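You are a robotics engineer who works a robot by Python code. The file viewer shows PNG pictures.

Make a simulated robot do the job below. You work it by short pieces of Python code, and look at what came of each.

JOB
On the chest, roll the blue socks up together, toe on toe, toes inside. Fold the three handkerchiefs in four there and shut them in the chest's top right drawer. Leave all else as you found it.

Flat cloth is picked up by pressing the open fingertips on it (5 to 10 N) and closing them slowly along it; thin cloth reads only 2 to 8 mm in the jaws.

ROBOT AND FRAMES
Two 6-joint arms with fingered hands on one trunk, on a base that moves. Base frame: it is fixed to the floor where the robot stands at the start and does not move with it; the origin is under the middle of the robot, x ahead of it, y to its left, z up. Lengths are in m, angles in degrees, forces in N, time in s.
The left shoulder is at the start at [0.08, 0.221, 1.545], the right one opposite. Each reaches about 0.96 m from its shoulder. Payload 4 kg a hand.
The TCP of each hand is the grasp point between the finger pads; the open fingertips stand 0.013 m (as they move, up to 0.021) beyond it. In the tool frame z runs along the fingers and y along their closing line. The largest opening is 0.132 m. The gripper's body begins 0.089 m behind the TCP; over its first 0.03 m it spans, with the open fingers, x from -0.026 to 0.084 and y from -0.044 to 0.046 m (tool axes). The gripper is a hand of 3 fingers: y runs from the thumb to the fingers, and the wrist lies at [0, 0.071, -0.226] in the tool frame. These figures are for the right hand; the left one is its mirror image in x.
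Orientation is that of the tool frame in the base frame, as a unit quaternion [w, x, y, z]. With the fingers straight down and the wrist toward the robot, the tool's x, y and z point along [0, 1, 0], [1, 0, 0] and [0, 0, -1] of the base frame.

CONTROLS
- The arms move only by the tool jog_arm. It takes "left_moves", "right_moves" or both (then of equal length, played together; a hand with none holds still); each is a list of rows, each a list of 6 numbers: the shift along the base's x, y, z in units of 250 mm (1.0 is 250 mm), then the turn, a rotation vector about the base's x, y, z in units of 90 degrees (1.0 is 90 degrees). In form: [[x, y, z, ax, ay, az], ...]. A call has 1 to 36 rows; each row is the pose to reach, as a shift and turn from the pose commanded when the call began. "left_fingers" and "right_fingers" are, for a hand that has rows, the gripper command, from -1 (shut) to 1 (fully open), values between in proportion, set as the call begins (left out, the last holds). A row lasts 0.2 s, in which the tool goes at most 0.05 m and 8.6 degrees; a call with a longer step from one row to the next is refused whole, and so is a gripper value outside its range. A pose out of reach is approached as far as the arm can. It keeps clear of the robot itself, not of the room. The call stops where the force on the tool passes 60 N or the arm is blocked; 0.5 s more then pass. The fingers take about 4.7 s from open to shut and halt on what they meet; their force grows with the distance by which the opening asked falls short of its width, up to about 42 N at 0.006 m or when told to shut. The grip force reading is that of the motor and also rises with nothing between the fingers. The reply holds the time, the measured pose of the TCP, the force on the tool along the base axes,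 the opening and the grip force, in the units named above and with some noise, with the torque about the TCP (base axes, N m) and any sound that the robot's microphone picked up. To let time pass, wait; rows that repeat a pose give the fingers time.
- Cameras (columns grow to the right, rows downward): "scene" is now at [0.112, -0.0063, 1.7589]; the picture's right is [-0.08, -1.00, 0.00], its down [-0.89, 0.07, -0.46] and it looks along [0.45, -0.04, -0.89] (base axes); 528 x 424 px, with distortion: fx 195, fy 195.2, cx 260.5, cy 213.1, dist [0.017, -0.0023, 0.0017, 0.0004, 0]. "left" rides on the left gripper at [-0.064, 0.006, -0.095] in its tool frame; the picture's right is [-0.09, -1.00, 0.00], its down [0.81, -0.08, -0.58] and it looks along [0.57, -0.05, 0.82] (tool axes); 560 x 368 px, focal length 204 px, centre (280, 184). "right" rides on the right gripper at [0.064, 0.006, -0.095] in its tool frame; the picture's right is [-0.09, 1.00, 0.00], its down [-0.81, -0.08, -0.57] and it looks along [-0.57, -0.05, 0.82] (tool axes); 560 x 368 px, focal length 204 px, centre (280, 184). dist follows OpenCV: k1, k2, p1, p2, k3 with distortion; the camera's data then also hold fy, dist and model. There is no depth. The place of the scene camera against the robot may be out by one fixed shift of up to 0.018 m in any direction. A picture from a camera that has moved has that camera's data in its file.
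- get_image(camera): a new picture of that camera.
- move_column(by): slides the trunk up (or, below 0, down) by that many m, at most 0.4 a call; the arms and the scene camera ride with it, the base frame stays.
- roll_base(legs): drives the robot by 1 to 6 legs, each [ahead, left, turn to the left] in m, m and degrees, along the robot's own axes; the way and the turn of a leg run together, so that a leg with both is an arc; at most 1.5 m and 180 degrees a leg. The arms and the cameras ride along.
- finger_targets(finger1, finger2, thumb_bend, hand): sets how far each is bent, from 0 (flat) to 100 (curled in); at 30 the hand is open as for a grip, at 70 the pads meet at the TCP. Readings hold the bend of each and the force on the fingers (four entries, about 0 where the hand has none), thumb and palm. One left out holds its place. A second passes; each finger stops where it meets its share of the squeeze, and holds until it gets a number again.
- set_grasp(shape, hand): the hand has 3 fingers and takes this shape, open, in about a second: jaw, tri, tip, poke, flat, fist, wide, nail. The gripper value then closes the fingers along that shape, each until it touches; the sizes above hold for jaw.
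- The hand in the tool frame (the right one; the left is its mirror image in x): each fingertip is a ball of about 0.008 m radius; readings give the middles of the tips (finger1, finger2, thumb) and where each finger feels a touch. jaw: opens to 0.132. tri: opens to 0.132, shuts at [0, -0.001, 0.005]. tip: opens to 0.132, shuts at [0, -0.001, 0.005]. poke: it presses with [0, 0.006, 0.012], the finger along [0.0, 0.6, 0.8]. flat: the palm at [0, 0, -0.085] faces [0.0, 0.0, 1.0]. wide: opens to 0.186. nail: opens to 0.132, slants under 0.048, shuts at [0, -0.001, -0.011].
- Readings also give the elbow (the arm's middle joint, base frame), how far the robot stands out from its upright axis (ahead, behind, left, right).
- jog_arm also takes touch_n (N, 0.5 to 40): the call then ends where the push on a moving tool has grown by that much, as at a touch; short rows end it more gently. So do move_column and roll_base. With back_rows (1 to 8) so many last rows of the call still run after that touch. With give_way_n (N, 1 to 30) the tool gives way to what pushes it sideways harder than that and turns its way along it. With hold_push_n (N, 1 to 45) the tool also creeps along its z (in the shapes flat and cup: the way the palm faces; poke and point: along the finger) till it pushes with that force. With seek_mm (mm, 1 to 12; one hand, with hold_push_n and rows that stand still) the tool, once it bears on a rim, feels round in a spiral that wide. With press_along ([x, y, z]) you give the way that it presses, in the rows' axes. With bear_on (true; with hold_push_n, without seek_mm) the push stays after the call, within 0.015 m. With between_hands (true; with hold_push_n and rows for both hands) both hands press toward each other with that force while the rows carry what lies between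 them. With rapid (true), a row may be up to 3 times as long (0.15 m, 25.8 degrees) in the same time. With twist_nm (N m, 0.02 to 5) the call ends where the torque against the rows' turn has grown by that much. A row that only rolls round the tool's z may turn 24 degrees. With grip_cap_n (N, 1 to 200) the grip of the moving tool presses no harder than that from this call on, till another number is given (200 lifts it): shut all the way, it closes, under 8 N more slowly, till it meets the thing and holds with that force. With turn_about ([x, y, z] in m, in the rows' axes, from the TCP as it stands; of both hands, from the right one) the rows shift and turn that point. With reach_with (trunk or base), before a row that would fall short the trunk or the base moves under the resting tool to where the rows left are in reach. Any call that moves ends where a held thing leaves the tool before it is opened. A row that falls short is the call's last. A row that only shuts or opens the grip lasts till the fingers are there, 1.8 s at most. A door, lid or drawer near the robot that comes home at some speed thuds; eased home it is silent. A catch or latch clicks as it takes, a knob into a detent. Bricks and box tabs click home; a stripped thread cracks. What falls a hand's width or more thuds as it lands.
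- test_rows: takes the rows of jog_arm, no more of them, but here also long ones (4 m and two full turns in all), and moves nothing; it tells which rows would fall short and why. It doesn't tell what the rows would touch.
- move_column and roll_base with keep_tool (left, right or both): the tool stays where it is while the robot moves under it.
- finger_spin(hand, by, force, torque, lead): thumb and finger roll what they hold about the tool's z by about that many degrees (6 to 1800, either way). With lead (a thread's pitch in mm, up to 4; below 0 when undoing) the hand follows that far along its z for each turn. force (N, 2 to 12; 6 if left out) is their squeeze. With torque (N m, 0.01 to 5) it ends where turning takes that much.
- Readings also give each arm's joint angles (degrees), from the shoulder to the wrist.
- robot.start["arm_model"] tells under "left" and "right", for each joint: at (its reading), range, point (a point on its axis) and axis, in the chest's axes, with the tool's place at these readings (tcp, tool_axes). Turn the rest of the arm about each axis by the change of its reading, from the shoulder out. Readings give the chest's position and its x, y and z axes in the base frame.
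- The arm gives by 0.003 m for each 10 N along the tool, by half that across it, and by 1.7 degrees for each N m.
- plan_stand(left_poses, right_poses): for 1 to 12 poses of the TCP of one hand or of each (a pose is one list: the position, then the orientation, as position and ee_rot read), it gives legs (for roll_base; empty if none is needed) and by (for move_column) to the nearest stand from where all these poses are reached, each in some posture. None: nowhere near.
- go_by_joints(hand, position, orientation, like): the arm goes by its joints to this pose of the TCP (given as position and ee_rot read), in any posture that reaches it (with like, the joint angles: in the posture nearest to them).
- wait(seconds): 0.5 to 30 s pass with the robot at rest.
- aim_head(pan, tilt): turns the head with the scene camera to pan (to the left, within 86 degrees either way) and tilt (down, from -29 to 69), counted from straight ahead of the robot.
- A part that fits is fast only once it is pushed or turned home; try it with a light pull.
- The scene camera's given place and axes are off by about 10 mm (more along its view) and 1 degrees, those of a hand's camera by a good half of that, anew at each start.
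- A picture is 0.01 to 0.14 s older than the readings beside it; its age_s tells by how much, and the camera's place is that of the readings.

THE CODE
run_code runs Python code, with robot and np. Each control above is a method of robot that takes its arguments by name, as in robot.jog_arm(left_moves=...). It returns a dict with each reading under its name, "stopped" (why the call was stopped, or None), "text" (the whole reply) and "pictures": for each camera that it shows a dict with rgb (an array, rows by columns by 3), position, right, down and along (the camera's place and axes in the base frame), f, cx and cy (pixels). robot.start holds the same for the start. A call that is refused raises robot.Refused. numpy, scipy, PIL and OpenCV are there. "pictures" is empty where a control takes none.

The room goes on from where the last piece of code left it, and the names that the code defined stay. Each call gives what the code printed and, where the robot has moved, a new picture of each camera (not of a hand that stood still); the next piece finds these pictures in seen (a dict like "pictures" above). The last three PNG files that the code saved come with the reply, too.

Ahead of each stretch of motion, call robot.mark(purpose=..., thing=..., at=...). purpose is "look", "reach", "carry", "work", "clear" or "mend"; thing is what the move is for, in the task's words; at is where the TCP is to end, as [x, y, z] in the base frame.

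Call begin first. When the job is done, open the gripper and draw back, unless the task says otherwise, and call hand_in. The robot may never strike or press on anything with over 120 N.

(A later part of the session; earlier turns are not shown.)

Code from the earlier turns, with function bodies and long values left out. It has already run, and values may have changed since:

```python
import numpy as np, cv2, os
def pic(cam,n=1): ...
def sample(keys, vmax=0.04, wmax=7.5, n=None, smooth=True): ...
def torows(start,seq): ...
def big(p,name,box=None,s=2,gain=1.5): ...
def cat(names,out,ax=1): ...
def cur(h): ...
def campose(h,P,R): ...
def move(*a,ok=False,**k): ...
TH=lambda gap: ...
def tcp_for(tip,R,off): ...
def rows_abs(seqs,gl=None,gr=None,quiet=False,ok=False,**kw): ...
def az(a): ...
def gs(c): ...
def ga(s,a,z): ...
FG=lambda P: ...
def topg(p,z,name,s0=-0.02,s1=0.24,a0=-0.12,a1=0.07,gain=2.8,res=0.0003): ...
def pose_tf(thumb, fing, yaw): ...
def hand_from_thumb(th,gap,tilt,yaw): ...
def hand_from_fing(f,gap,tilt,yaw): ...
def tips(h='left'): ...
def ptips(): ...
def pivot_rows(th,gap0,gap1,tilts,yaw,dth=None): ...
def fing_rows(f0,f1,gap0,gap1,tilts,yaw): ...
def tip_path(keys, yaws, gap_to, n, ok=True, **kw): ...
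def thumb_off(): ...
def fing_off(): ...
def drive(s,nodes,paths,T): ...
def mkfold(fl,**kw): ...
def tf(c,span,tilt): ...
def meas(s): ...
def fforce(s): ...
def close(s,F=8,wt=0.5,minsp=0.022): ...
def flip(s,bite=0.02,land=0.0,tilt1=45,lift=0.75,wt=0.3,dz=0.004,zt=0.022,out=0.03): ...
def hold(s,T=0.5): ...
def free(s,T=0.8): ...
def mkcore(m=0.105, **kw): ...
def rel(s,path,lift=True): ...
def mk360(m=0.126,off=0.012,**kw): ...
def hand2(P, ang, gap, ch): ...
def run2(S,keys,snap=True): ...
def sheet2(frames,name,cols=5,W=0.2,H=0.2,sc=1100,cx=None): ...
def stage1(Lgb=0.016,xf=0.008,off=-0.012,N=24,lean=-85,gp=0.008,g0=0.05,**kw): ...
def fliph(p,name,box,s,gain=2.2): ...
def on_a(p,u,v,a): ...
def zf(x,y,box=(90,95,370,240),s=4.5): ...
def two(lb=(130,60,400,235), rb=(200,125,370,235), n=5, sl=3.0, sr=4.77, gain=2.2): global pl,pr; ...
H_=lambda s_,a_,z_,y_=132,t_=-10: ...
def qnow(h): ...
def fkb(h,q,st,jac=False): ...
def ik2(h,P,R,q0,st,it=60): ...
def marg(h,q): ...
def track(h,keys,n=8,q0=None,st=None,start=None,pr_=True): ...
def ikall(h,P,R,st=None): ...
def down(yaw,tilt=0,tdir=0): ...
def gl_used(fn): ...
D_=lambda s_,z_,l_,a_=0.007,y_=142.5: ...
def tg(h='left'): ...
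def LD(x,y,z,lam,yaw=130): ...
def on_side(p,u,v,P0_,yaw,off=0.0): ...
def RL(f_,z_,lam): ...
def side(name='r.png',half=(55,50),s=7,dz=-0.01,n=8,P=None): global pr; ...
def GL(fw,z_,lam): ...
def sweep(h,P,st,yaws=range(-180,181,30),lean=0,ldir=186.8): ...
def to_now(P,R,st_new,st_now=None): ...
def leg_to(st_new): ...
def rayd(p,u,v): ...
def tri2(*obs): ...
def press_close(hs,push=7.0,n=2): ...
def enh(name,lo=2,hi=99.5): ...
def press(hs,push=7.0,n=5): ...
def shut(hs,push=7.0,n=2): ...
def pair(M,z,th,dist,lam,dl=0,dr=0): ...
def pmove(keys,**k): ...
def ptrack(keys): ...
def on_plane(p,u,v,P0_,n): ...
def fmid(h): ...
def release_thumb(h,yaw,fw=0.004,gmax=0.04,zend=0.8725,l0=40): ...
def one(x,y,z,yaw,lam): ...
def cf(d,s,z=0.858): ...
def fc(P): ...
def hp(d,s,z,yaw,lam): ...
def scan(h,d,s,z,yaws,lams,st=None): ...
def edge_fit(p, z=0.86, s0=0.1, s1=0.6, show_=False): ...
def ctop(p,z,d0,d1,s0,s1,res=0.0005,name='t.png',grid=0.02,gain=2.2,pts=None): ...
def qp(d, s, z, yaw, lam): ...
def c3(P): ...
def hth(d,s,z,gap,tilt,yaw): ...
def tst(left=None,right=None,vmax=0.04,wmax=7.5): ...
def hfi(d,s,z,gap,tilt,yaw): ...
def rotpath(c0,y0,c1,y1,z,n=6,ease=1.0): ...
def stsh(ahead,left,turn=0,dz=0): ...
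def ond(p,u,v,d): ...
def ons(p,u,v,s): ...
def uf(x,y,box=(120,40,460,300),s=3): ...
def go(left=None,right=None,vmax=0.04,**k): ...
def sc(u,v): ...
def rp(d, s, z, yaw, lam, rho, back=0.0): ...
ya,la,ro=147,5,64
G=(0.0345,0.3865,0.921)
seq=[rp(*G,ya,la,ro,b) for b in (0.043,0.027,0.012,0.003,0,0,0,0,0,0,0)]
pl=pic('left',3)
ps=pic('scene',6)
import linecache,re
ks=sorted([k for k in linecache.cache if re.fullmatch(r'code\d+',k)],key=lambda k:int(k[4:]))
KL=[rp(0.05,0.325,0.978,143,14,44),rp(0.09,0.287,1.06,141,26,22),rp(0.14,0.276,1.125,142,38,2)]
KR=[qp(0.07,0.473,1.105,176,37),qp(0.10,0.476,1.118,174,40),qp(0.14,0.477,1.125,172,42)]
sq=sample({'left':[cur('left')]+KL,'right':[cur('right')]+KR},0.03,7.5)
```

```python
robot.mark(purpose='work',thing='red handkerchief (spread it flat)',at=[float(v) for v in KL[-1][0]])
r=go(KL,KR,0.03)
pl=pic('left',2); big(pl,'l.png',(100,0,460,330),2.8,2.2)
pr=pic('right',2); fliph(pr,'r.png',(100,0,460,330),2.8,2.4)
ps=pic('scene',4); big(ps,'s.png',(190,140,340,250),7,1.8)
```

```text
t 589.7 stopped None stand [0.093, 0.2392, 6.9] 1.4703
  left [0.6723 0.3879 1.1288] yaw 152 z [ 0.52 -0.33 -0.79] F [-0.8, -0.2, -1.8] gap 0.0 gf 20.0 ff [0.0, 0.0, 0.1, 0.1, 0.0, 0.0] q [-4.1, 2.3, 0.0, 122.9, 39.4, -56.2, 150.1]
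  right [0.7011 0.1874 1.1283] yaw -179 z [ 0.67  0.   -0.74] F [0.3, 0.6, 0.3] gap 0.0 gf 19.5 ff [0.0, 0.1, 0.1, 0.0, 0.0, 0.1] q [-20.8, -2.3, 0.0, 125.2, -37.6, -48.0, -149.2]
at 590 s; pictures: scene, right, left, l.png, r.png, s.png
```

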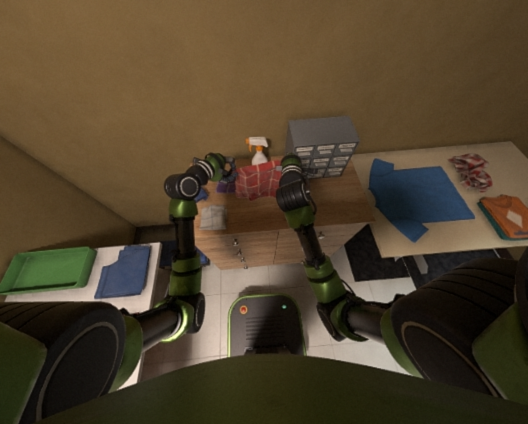

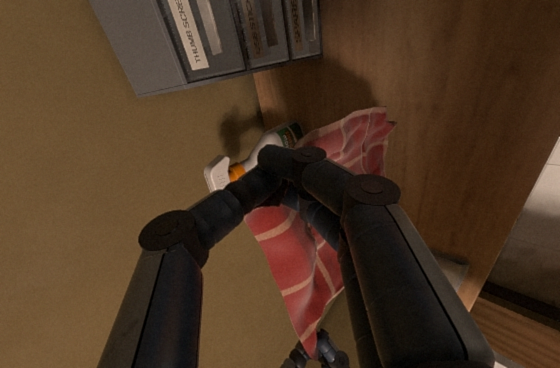

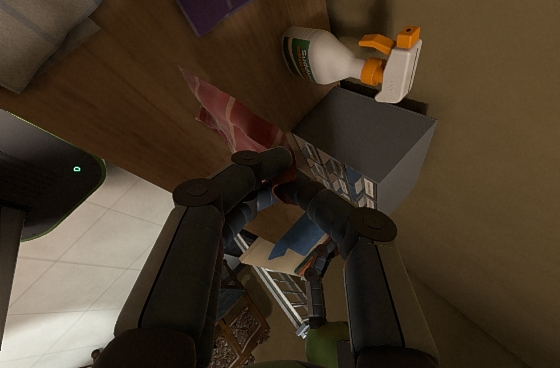

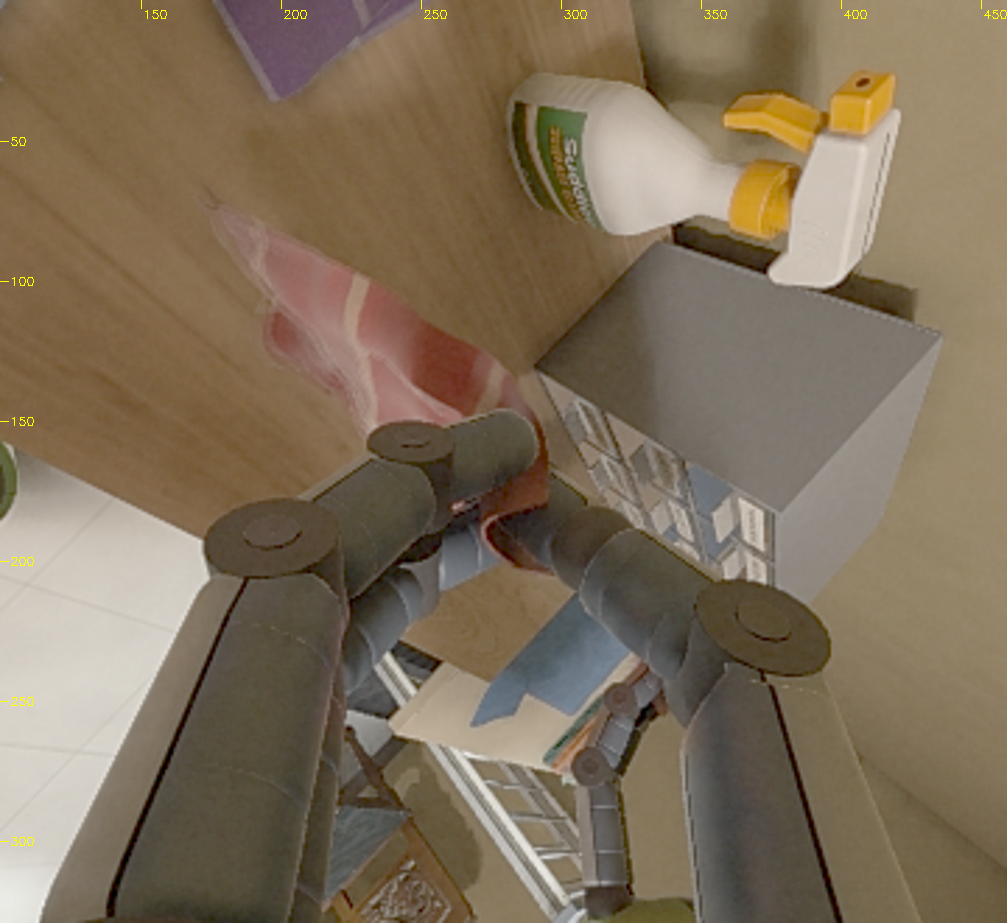

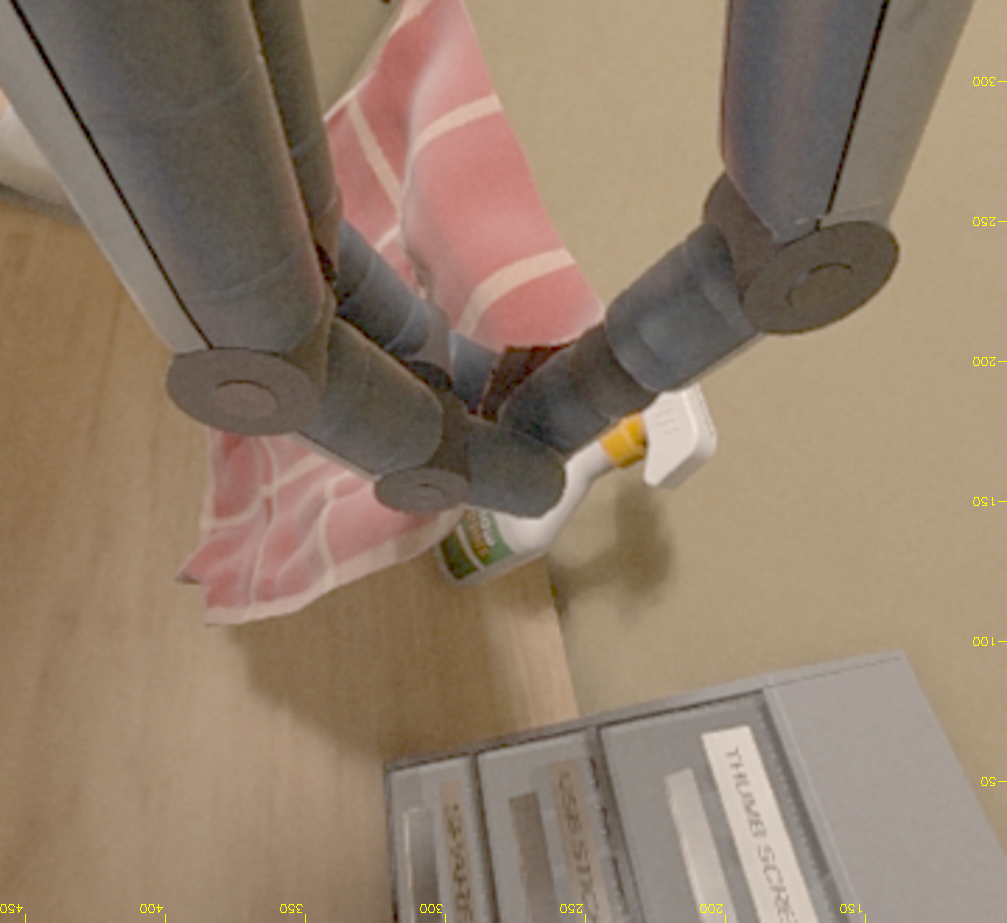

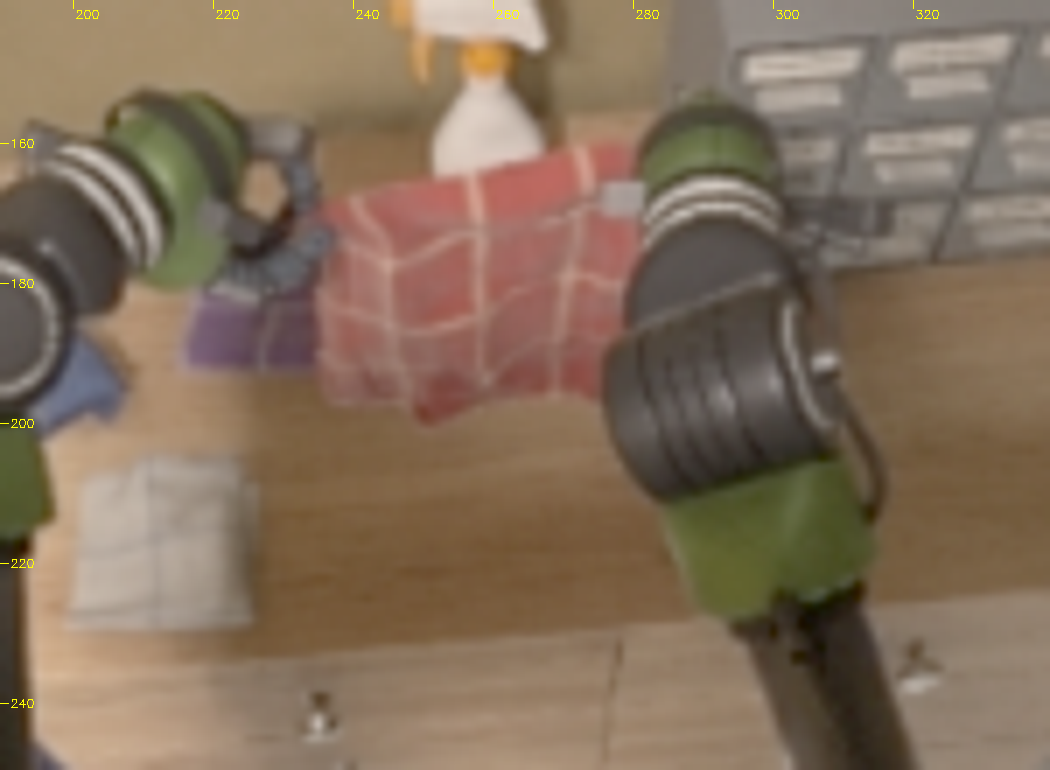

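```python
K=[(0.205,1.108,32,34),(0.198,1.045,26,30),(0.14,0.965,20,27),(0.058,0.912,18,29),(-0.02,0.900,22,36)]
KL=[qp(d+0.002,0.275,z,144,ll) for d,z,ll,lr in K]
KR=[qp(d-0.003,0.477,z,172,lr) for d,z,ll,lr in K]
o=track('left',KL); o=track('right',KR)
r=go(KL,KR,0.03)
pl=pic('left',2); pr=pic('right',2); ps=pic('scene',4)
ctop(pl,0.864,-0.04,0.26,0.22,0.53,0.0006,'a.png',gain=2.2); ctop(pr,0.864,-0.04,0.26,0.22,0.53,0.0006,'b.png',gain=2.2); cat(['a.png','b.png'],'t.png')
big(ps,'s.png',(200,160,320,250),8,1.8)
```

```text
left [0.739 0.399 1.112] [ -5  13 109  33 -58 151] err 0.000 dq 2 margin 21 elbow [0.27 0.47 1.11] wrist [0.58 0.48 1.27]
   left [0.733 0.398 1.049] [ -6  12 103  31 -56 149] err 0.000 dq 1 margin 21 elbow [0.26 0.47 1.11] wrist [0.59 0.47 1.22]
   left [0.676 0.389 0.97 ] [ -9   3 103  28 -52 148] err 0.000 dq 1 margin 23 elbow [0.21 0.47 1.1 ] wrist [0.55 0.46 1.16]
   left [0.595 0.377 0.917] [-12  -9 107  27 -46 148] err 0.000 dq 2 margin 24 elbow [0.13 0.47 1.09] wrist [0.47 0.44 1.11]
   left [0.517 0.366 0.905] [-15 -22 115  30 -36 146] err 0.000 dq 2 margin 24 elbow [0.04 0.49 1.11] wrist [0.38 0.44 1.09]
   right [0.763 0.197 1.112] [ -17   10  113  -28  -53 -155] err 0.000 dq 2 margin 17 elbow [0.3  0.07 1.11] wrist [0.58 0.2  1.26]
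   right [0.756 0.196 1.049] [ -16    7  107  -29  -50 -152] err 0.000 dq 1 margin 17 elbow [0.28 0.07 1.1 ] wrist [0.58 0.2  1.21]
   right [0.699 0.188 0.969] [ -18   -2  106  -34  -44 -144] err 0.000 dq 1 margin 21 elbow [0.22 0.04 1.09] wrist [0.53 0.19 1.14]
   right [0.618 0.176 0.916] [ -23  -15  108  -49  -38 -126] err 0.000 dq 3 margin 30 elbow [0.15 0.   1.1 ] wrist [0.45 0.18 1.08]
   right [0.54  0.165 0.904] [-35 -27 111 -76 -41 -97] err 0.000 dq 4 margin 36 elbow [ 0.1  -0.06  1.12] wrist [0.35 0.16 1.05]
t 594.2 stopped None stand [0.093, 0.2392, 6.9] 1.4703
  left [0.517  0.3656 0.9047] yaw 153 z [ 0.34 -0.17 -0.93] F [-0.3, 0.0, -1.3] gap 0.0 gf 20.8 ff [0.0, 0.1, 0.0, 0.0, 0.1, 0.0] q [-15.5, -22.4, 0.0, 115.0, 29.4, -35.3, 146.3]
  right [0.5402 0.1635 0.9038] yaw -180 z [ 0.59  0.   -0.81] F [0.8, -0.1, 0.1] gap 0.0 gf 20.6 ff [0.0, 0.1, 0.0, 0.0, 0.0, 0.1] q [-34.7, -27.4, 0.0, 111.0, -76.5, -41.3, -95.9]
at 594 s; pictures: scene, right, left, t.png, s.png
```

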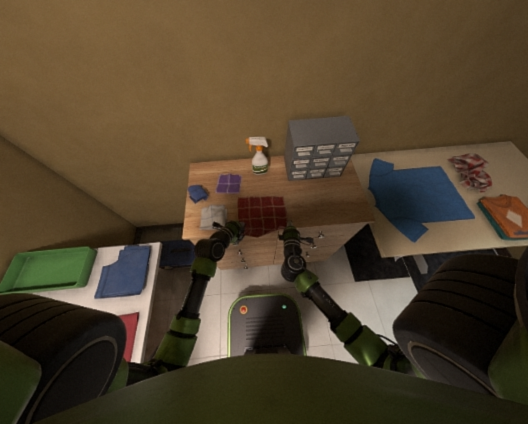

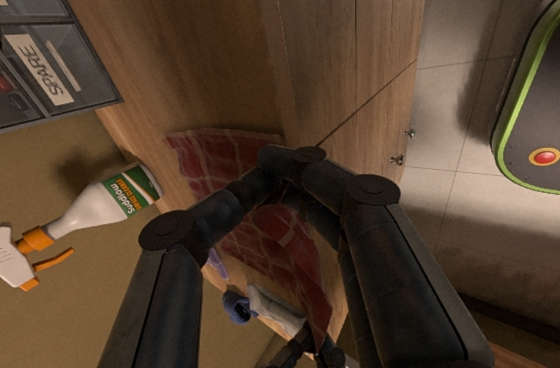

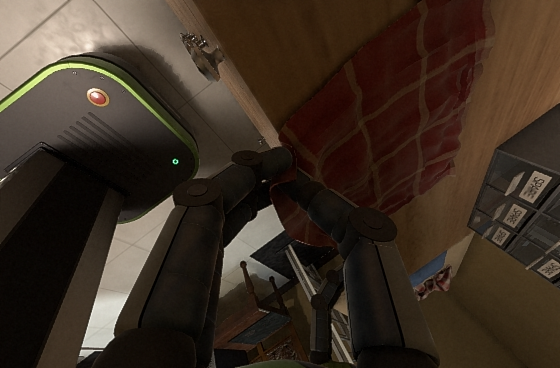

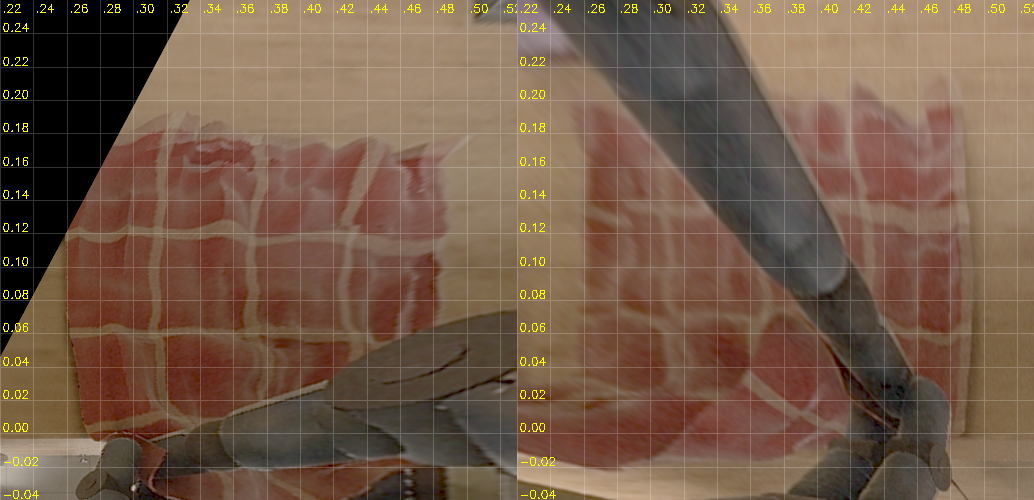

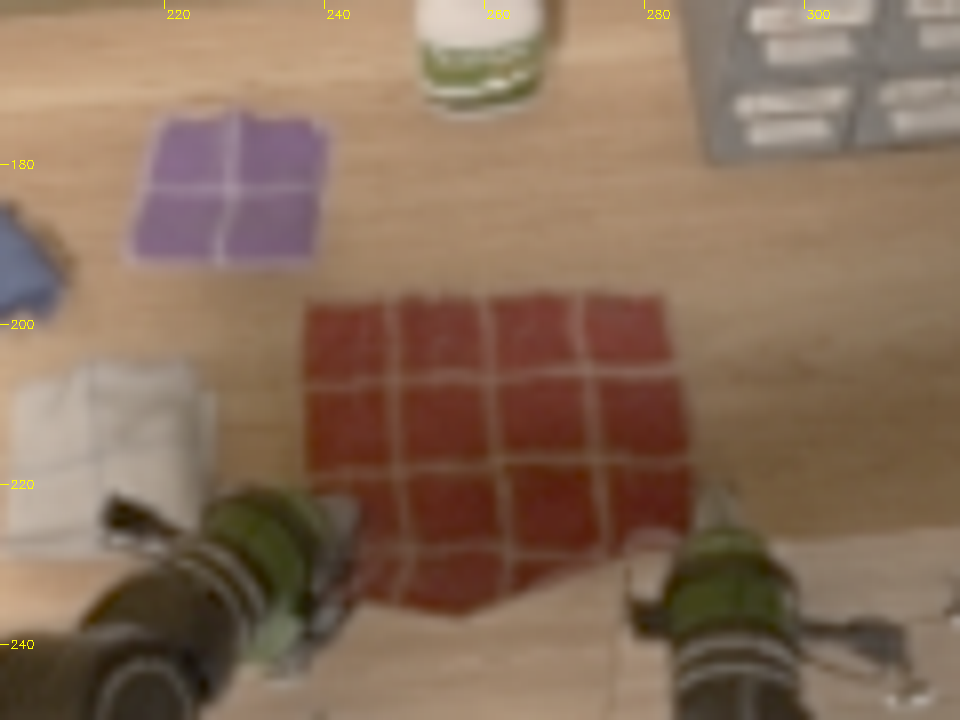

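```python
mid=0.063
KL=[qp(0.005,0.274,0.945,144,14),qp(mid+0.02,0.274,0.964,145,2),qp(mid+0.058,0.274,0.926,145,-9),qp(mid+0.080,0.274,0.886,145,-16)]
KR=[qp(0.005,0.479,0.948,172,24),qp(mid+0.022,0.480,0.968,172,2),qp(mid+0.062,0.480,0.928,172,-12),qp(mid+0.085,0.481,0.886,171,-22)]
print(tst(KL,KR,0.022)); o=track('left',KL); o=track('right',KR)
P,R=KR[-1]; print('right cam',c3(P+R@np.array([0.084,0.0,-0.095])),'wrist',c3(P+R@np.array([0,0.071,-0.226])),'thumb base',c3(P+R@np.array([0,-0.044,-0.119])))
```

```text
every row is in reach
   left [0.54 0.37 0.95] [-15 -14 119  19 -55 157] err 0.000 dq 3 margin 15 elbow [0.1  0.48 1.1 ] wrist [0.43 0.43 1.15]
   left [0.619 0.381 0.969] [-14   5 106  13 -72 161] err 0.000 dq 3 margin 11 elbow [0.22 0.46 1.1 ] wrist [0.55 0.42 1.19]
   left [0.657 0.386 0.931] [-15  16  87  10 -74 161] err 0.000 dq 3 margin 11 elbow [0.29 0.45 1.12] wrist [0.63 0.4  1.16]
   left [0.679 0.389 0.891] [-15  24  69   8 -71 161] err 0.000 dq 3 margin 11 elbow [0.33 0.44 1.14] wrist [0.67 0.39 1.13]
   right [0.569 0.167 0.953] [ -26  -20  120  -40  -48 -135] err 0.000 dq 6 margin 27 elbow [ 0.12 -0.02  1.11] wrist [0.41 0.17 1.13]
   right [0.65  0.177 0.973] [ -15    5  108  -15  -73 -160] err 0.000 dq 5 margin 12 elbow [0.26 0.06 1.1 ] wrist [0.57 0.18 1.2 ]
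   right [0.691 0.183 0.933] [ -11   18   86   -8  -77 -162] err 0.000 dq 3 margin 10 elbow [0.34 0.08 1.13] wrist [0.67 0.18 1.17]
   right [0.715 0.185 0.891] [  -9   28   62   -5  -74 -162] err 0.000 dq 4 margin 10 elbow [0.4  0.09 1.16] wrist [0.73 0.19 1.13]
right cam [0.1719 0.5698 0.9787] wrist [0.1684 0.4842 1.1268] thumb base [0.2342 0.4946 0.9845]
at 594 s; pictures: scene
```

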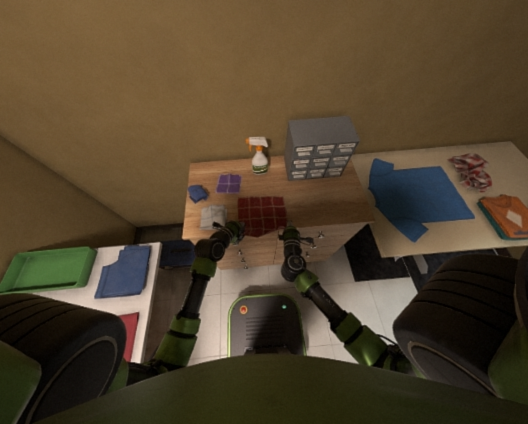

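```python
robot.mark(purpose='work',thing='red handkerchief (first fold)',at=[float(v) for v in KR[-1][0]])
r=go(KL,KR,0.022)
pl=pic('left',2); pr=pic('right',2); ps=pic('scene',4)
ctop(pl,0.866,0.0,0.24,0.22,0.53,0.0006,'a.png',gain=2.2); ctop(pr,0.866,0.0,0.24,0.22,0.53,0.0006,'b.png',gain=2.2); cat(['a.png','b.png'],'t.png')
big(pl,'l.png',(80,0,480,300),2.6,2.2); fliph(pr,'r.png',(80,0,480,300),2.6,2.4)
```

```text
t 597.5 stopped None stand [0.093, 0.2392, 6.9] 1.4703
  left [0.6793 0.3878 0.8906] yaw 154 z [-0.24  0.12 -0.96] F [-0.4, 0.3, 0.2] gap 0.0 gf 19.9 ff [0.1, 0.0, 0.1, 0.1, 0.0, 0.1] q [-15.7, 23.3, 0.0, 71.0, 7.4, -71.1, 161.3]
  right [0.7146 0.1843 0.8898] yaw 180 z [-0.37  0.   -0.93] F [-0.5, -0.1, -0.1] gap 0.0 gf 19.9 ff [0.0, 0.0, 0.1, 0.0, 0.1, 0.0] q [-9.2, 27.1, 0.0, 64.8, -5.4, -74.2, -162.6]
at 598 s; pictures: scene, right, left, t.png, l.png, r.png
```

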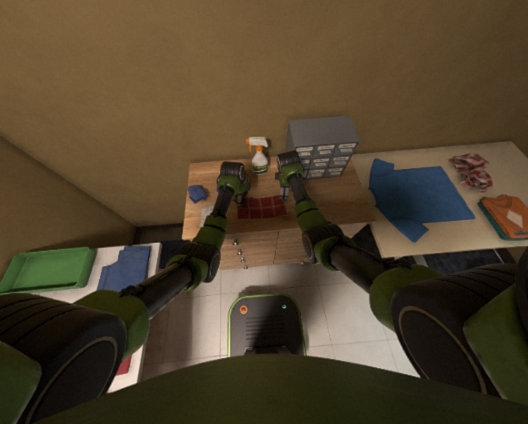

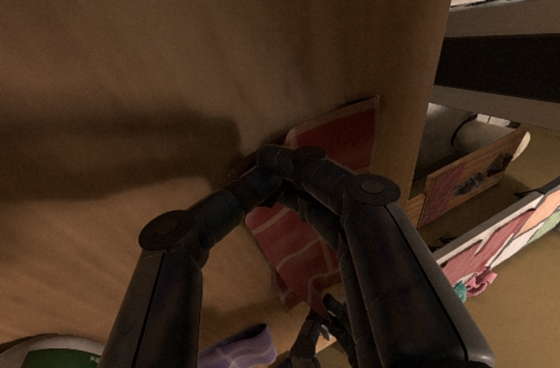

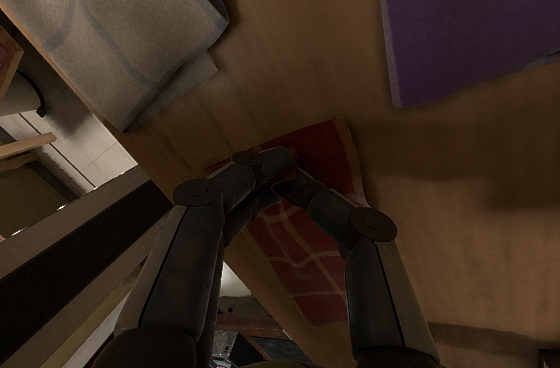

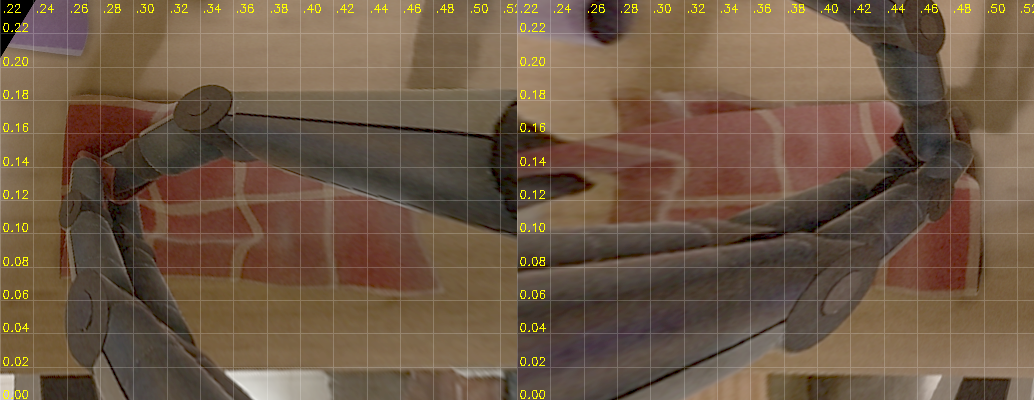

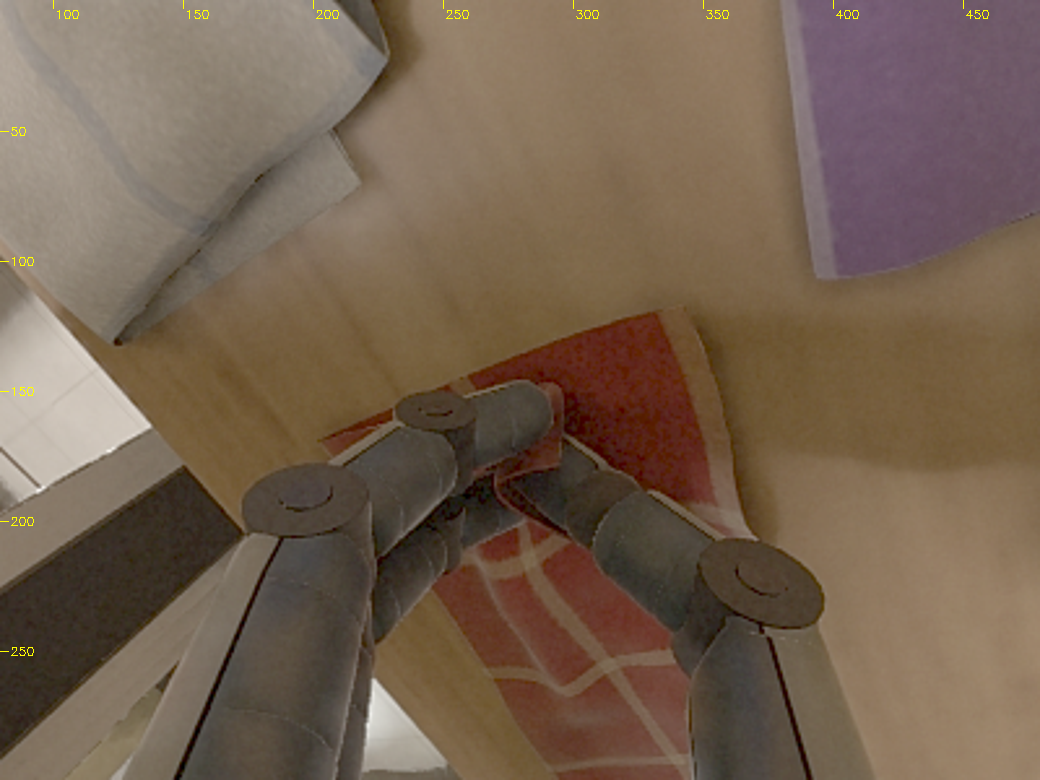

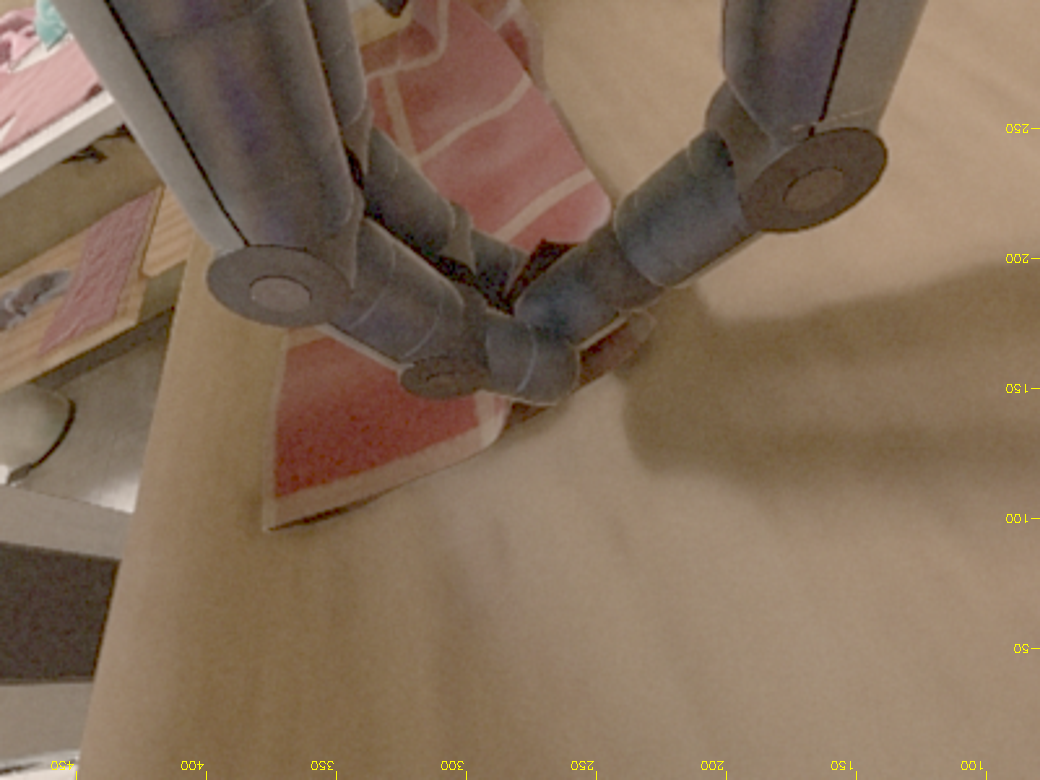

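```python
seqs={}
for h,yw,l0,dsum in (('left',145,16,0.92),('right',171,22,0.88)):
    f0=c3(fmid(h)); print(f0); sq=[]
    ds=np.array([0.0,0.002,0.007,0.015,0.024,0.033,0.042,0.048,0.05,0.048,0.04])*dsum
    zs=[f0[2],f0[2]-0.002,0.882,0.880,0.879,0.8785,0.8785,0.882,0.895,0.918,0.945]
    tl=[max(-10,l0-6.5*(k+1)) for k in range(11)]
    for k in range(11): sq.append(hfi(f0[0]+ds[k],f0[1]+(0.004*k/10 if h=='left' else 0),zs[k],min(0.025,0.0056*(k+1)),tl[k],yw))
    seqs[h]=sq
t_=robot.test_rows(**{h+'_moves':torows(cur(h),seqs[h]) for h in seqs})['text']; print(t_[:150]); assert 'short' not in t_
robot.mark(purpose='clear',thing='red handkerchief',at=[float(v) for v in seqs['right'][-1][0]])
r=rows_abs(seqs,gl=0.025,gr=0.025)
pl=pic('left',2); pr=pic('right',2); ps=pic('scene',4)
ctop(pl,0.866,0.0,0.24,0.22,0.53,0.0006,'a.png',gain=2.2); ctop(pr,0.866,0.0,0.24,0.22,0.53,0.0006,'b.png',gain=2.2); cat(['a.png','b.png'],'t.png')
big(pl,'l.png',(80,0,480,300),2.6,2.2); fliph(pr,'r.png',(80,0,480,300),2.6,2.4)
```

```text
[0.1403 0.273  0.8866]
[0.1487 0.4826 0.8867]
every row is in reach
left fingertips at the last pose, as now bent (base frame): [[0.734, 0.393, 0.948], [0.721, 0.373, 0.948], [0.734, 0.38, 0.95]]

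t 600.7 stopped None stand [0.093, 0.2392, 6.9] 1.4703
  left [0.7296 0.3825 0.9528] yaw 153 z [ 0.16 -0.08 -0.98] F [-0.3, -0.1, -0.8] gap 0.0246 gf 0.1 ff [0.0, 0.0, 0.0, 0.1, 0.1, 0.0] q [-11.7, 16.0, 0.0, 87.7, 19.7, -57.1, 154.4]
  right [0.7681 0.1881 0.9524] yaw 179 z [ 0.18  0.   -0.98] F [0.0, -0.1, 0.2] gap 0.0244 gf 0.0 ff [0.0, 0.0, 0.0, 0.1, 0.0, 0.1] q [-12.2, 15.7, 0.0, 88.0, -18.1, -56.3, -156.8]
at 601 s; pictures: scene, right, left, t.png, l.png, r.png
```

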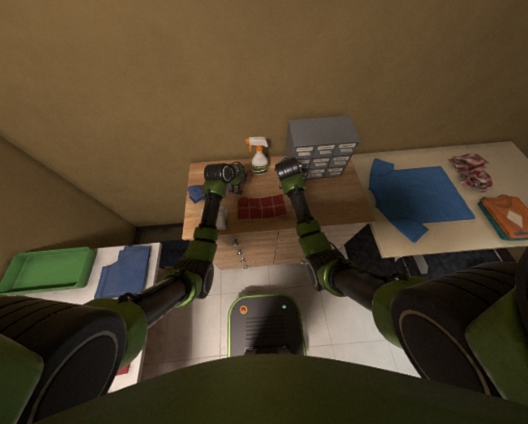

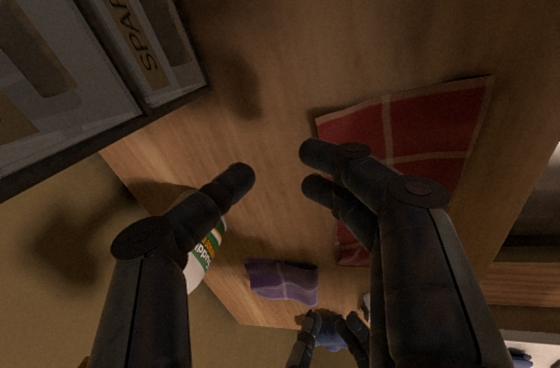

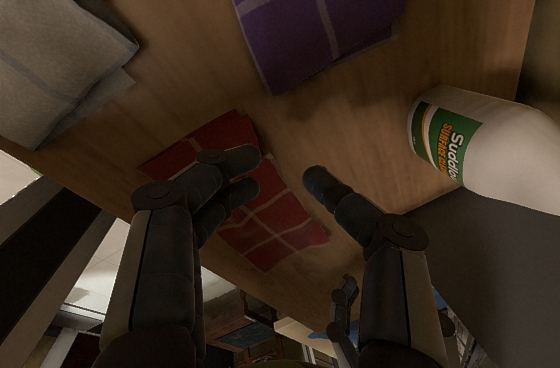

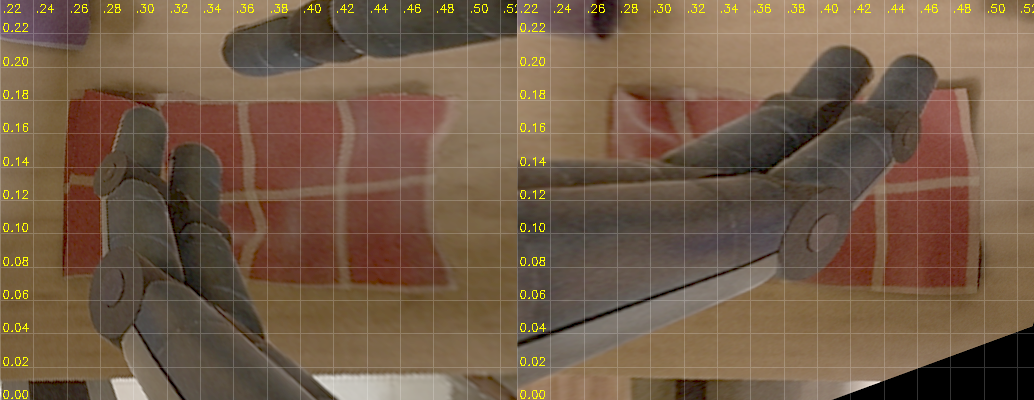

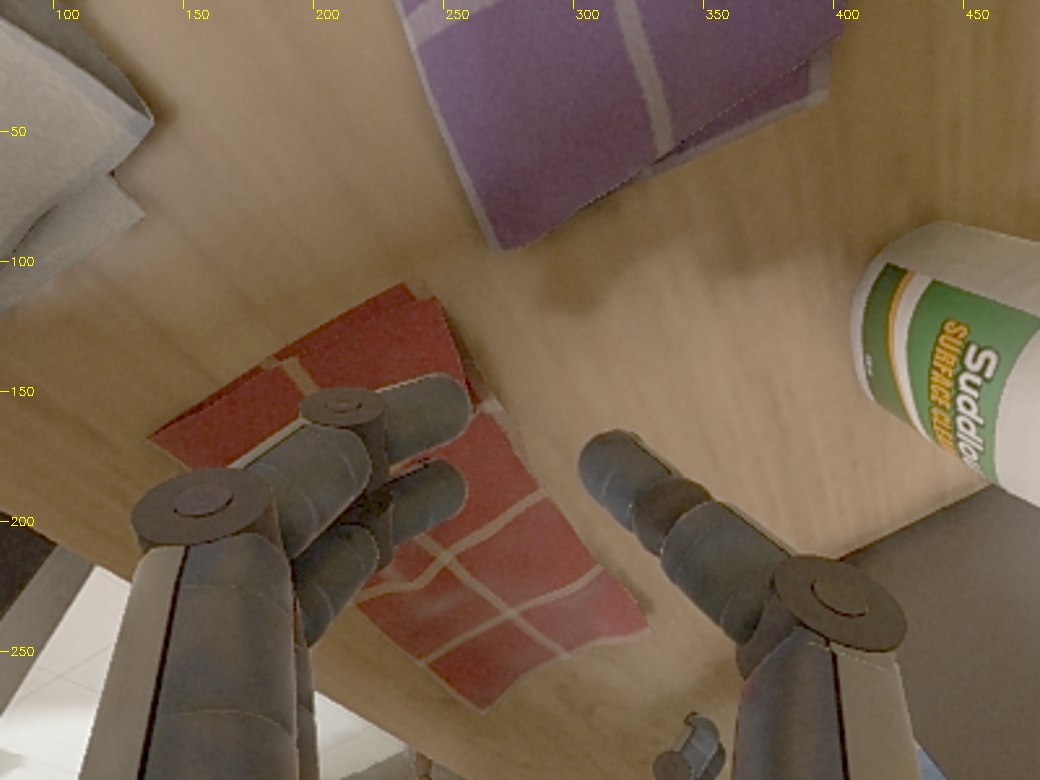

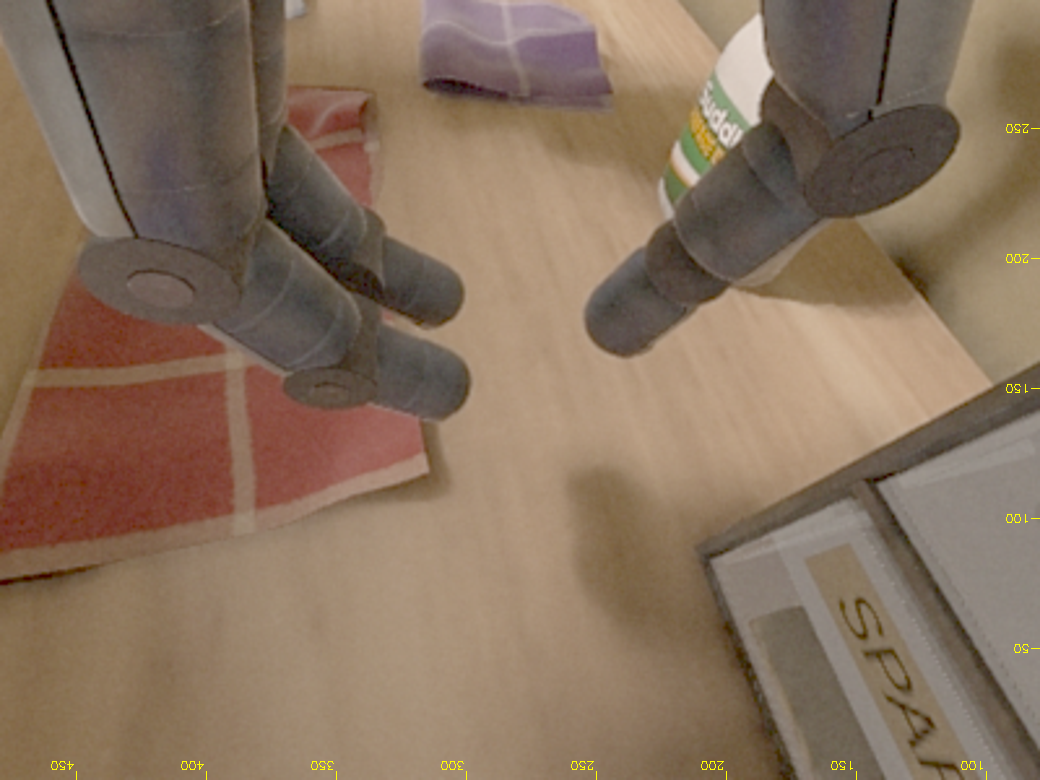

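```python
c0=(0.126,0.376); c1=(0.086,0.352)
kl=[hp(0.16,0.315,0.955,112,5),hp(0.132,0.362,0.935,72,0),hp(c0[0],c0[1],0.90,52,0),hp(c0[0],c0[1],0.876,49,0)]
kr=[hp(0.16,0.51,0.96,170,12),hp(0.09,0.54,0.965,169,20),hp(0.04,0.54,0.965,168,25),hp(0.03,0.535,0.965,168,26)]
rpath=rotpath(c0,49,c1,143,0.875,6,1.3)
t_=tst(kl+rpath); print(t_, tst(kl,kr,0.03)); assert 'short' not in t_
robot.mark(purpose='reach',thing='red handkerchief',at=[float(v) for v in kl[-1][0]])
r=go(kl,kr,0.03,gl=0.09,gr=0.05,quiet=True)
press(['left'],6.0,3); print([c3(t) for t in tips('left')])
zc=cur('left')[0][2]; rpath=rotpath(c0,49,c1,143,zc,6,1.3)
robot.mark(purpose='work',thing='red handkerchief (turn the strip)',at=[float(v) for v in rpath[-1][0]])
r=go(rpath,None,0.02,wmax=6.5)
pl=pic('left',2); pr=pic('right',2)
ctop(pr,0.864,-0.06,0.26,0.25,0.49,0.0005,'a.png',gain=2.2); ctop(pl,0.864,-0.06,0.26,0.25,0.49,0.0005,'b.png',gain=2.2); cat(['a.png','b.png'],'t.png')
big(pl,'l.png',(40,0,560,300),2.1,2.2)
```

```text
every row is in reach every row is in reach
pressed {'left': (0.8747, 5.7)}
[array([0.1698, 0.3447, 0.8694]), array([0.1517, 0.3288, 0.8704]), array([0.0916, 0.4187, 0.8706])]
t 609.1 stopped None stand [0.093, 0.2392, 6.9] 1.4703
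  left [0.6332 0.3044 0.8754] yaw 151 z [ 0.01  0.   -1.  ] F [1.1, 0.9, 5.5] gap 0.0893 gf 0.1 ff [0.0, 0.0, 0.0, 0.1, 0.1, 0.0] q [-24.3, 8.9, 0.0, 86.7, 8.9, -56.1, 165.8]
at 609 s; pictures: scene, right, left, t.png, l.png
```

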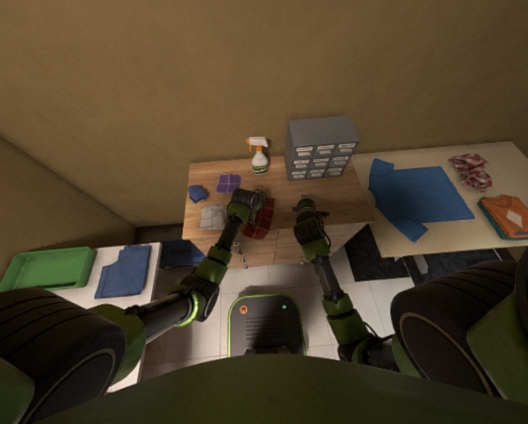

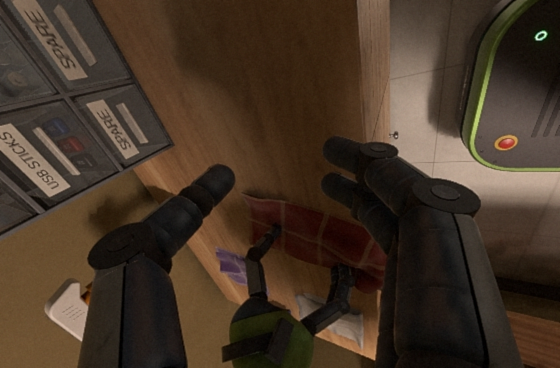

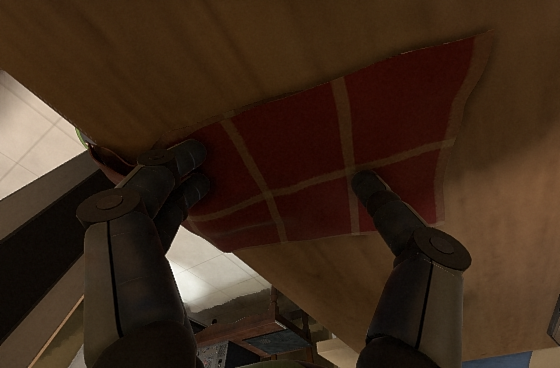

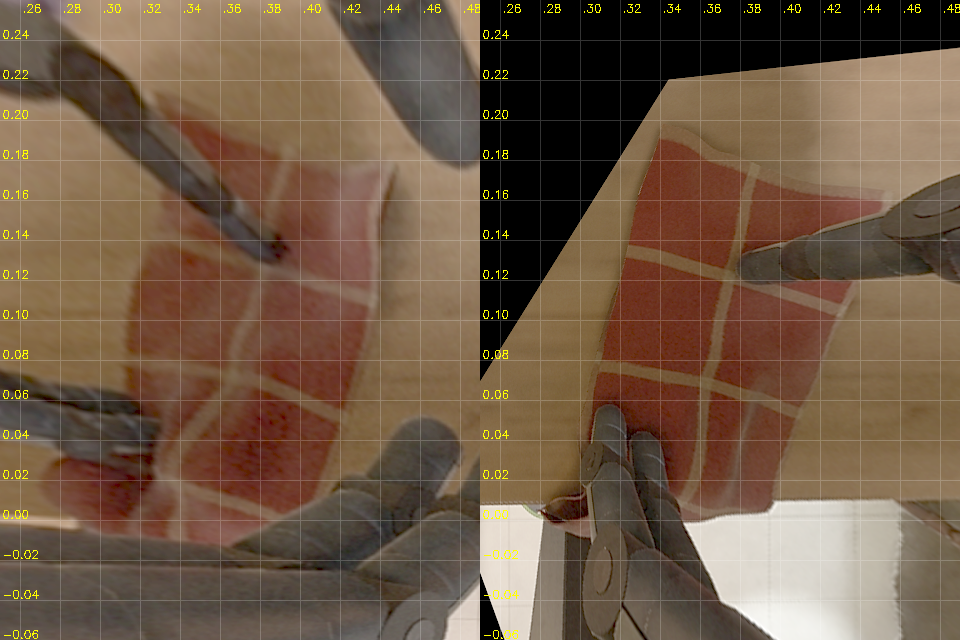

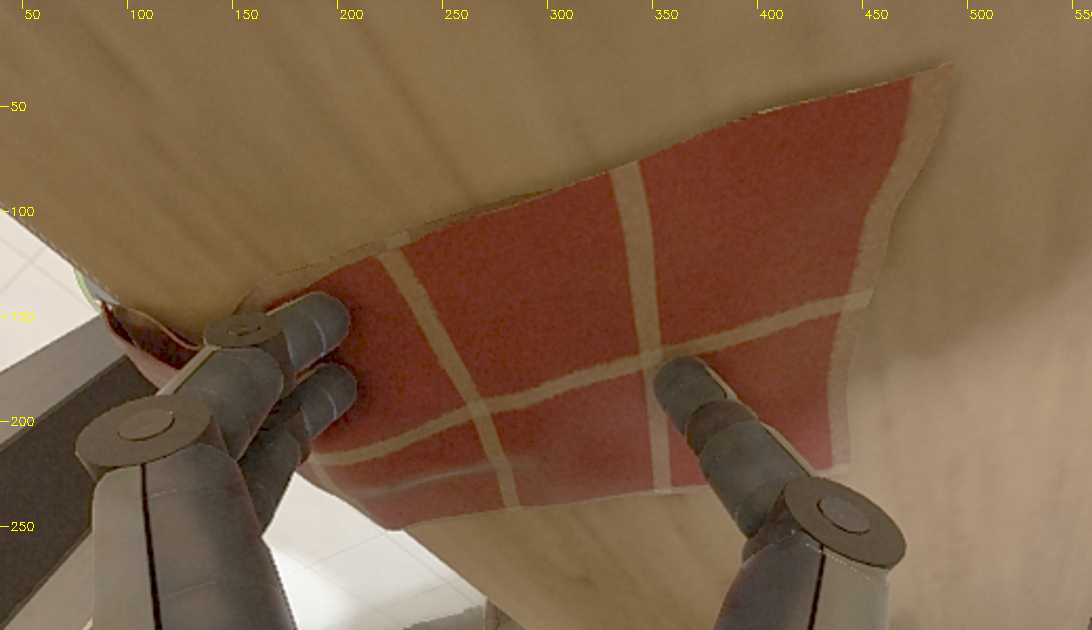

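```python
ps=pic('scene',8); big(ps,'s.png',(225,185,295,255),13,1.8)
pr=pic('right',6); fliph(pr,'r.png',(230,170,410,310),6,2.6)
pl=pic('left',6); big(pl,'l.png',(60,100,260,270),5,2.6)
```

```text
at 609 s; pictures: s.png, r.png, l.png
```

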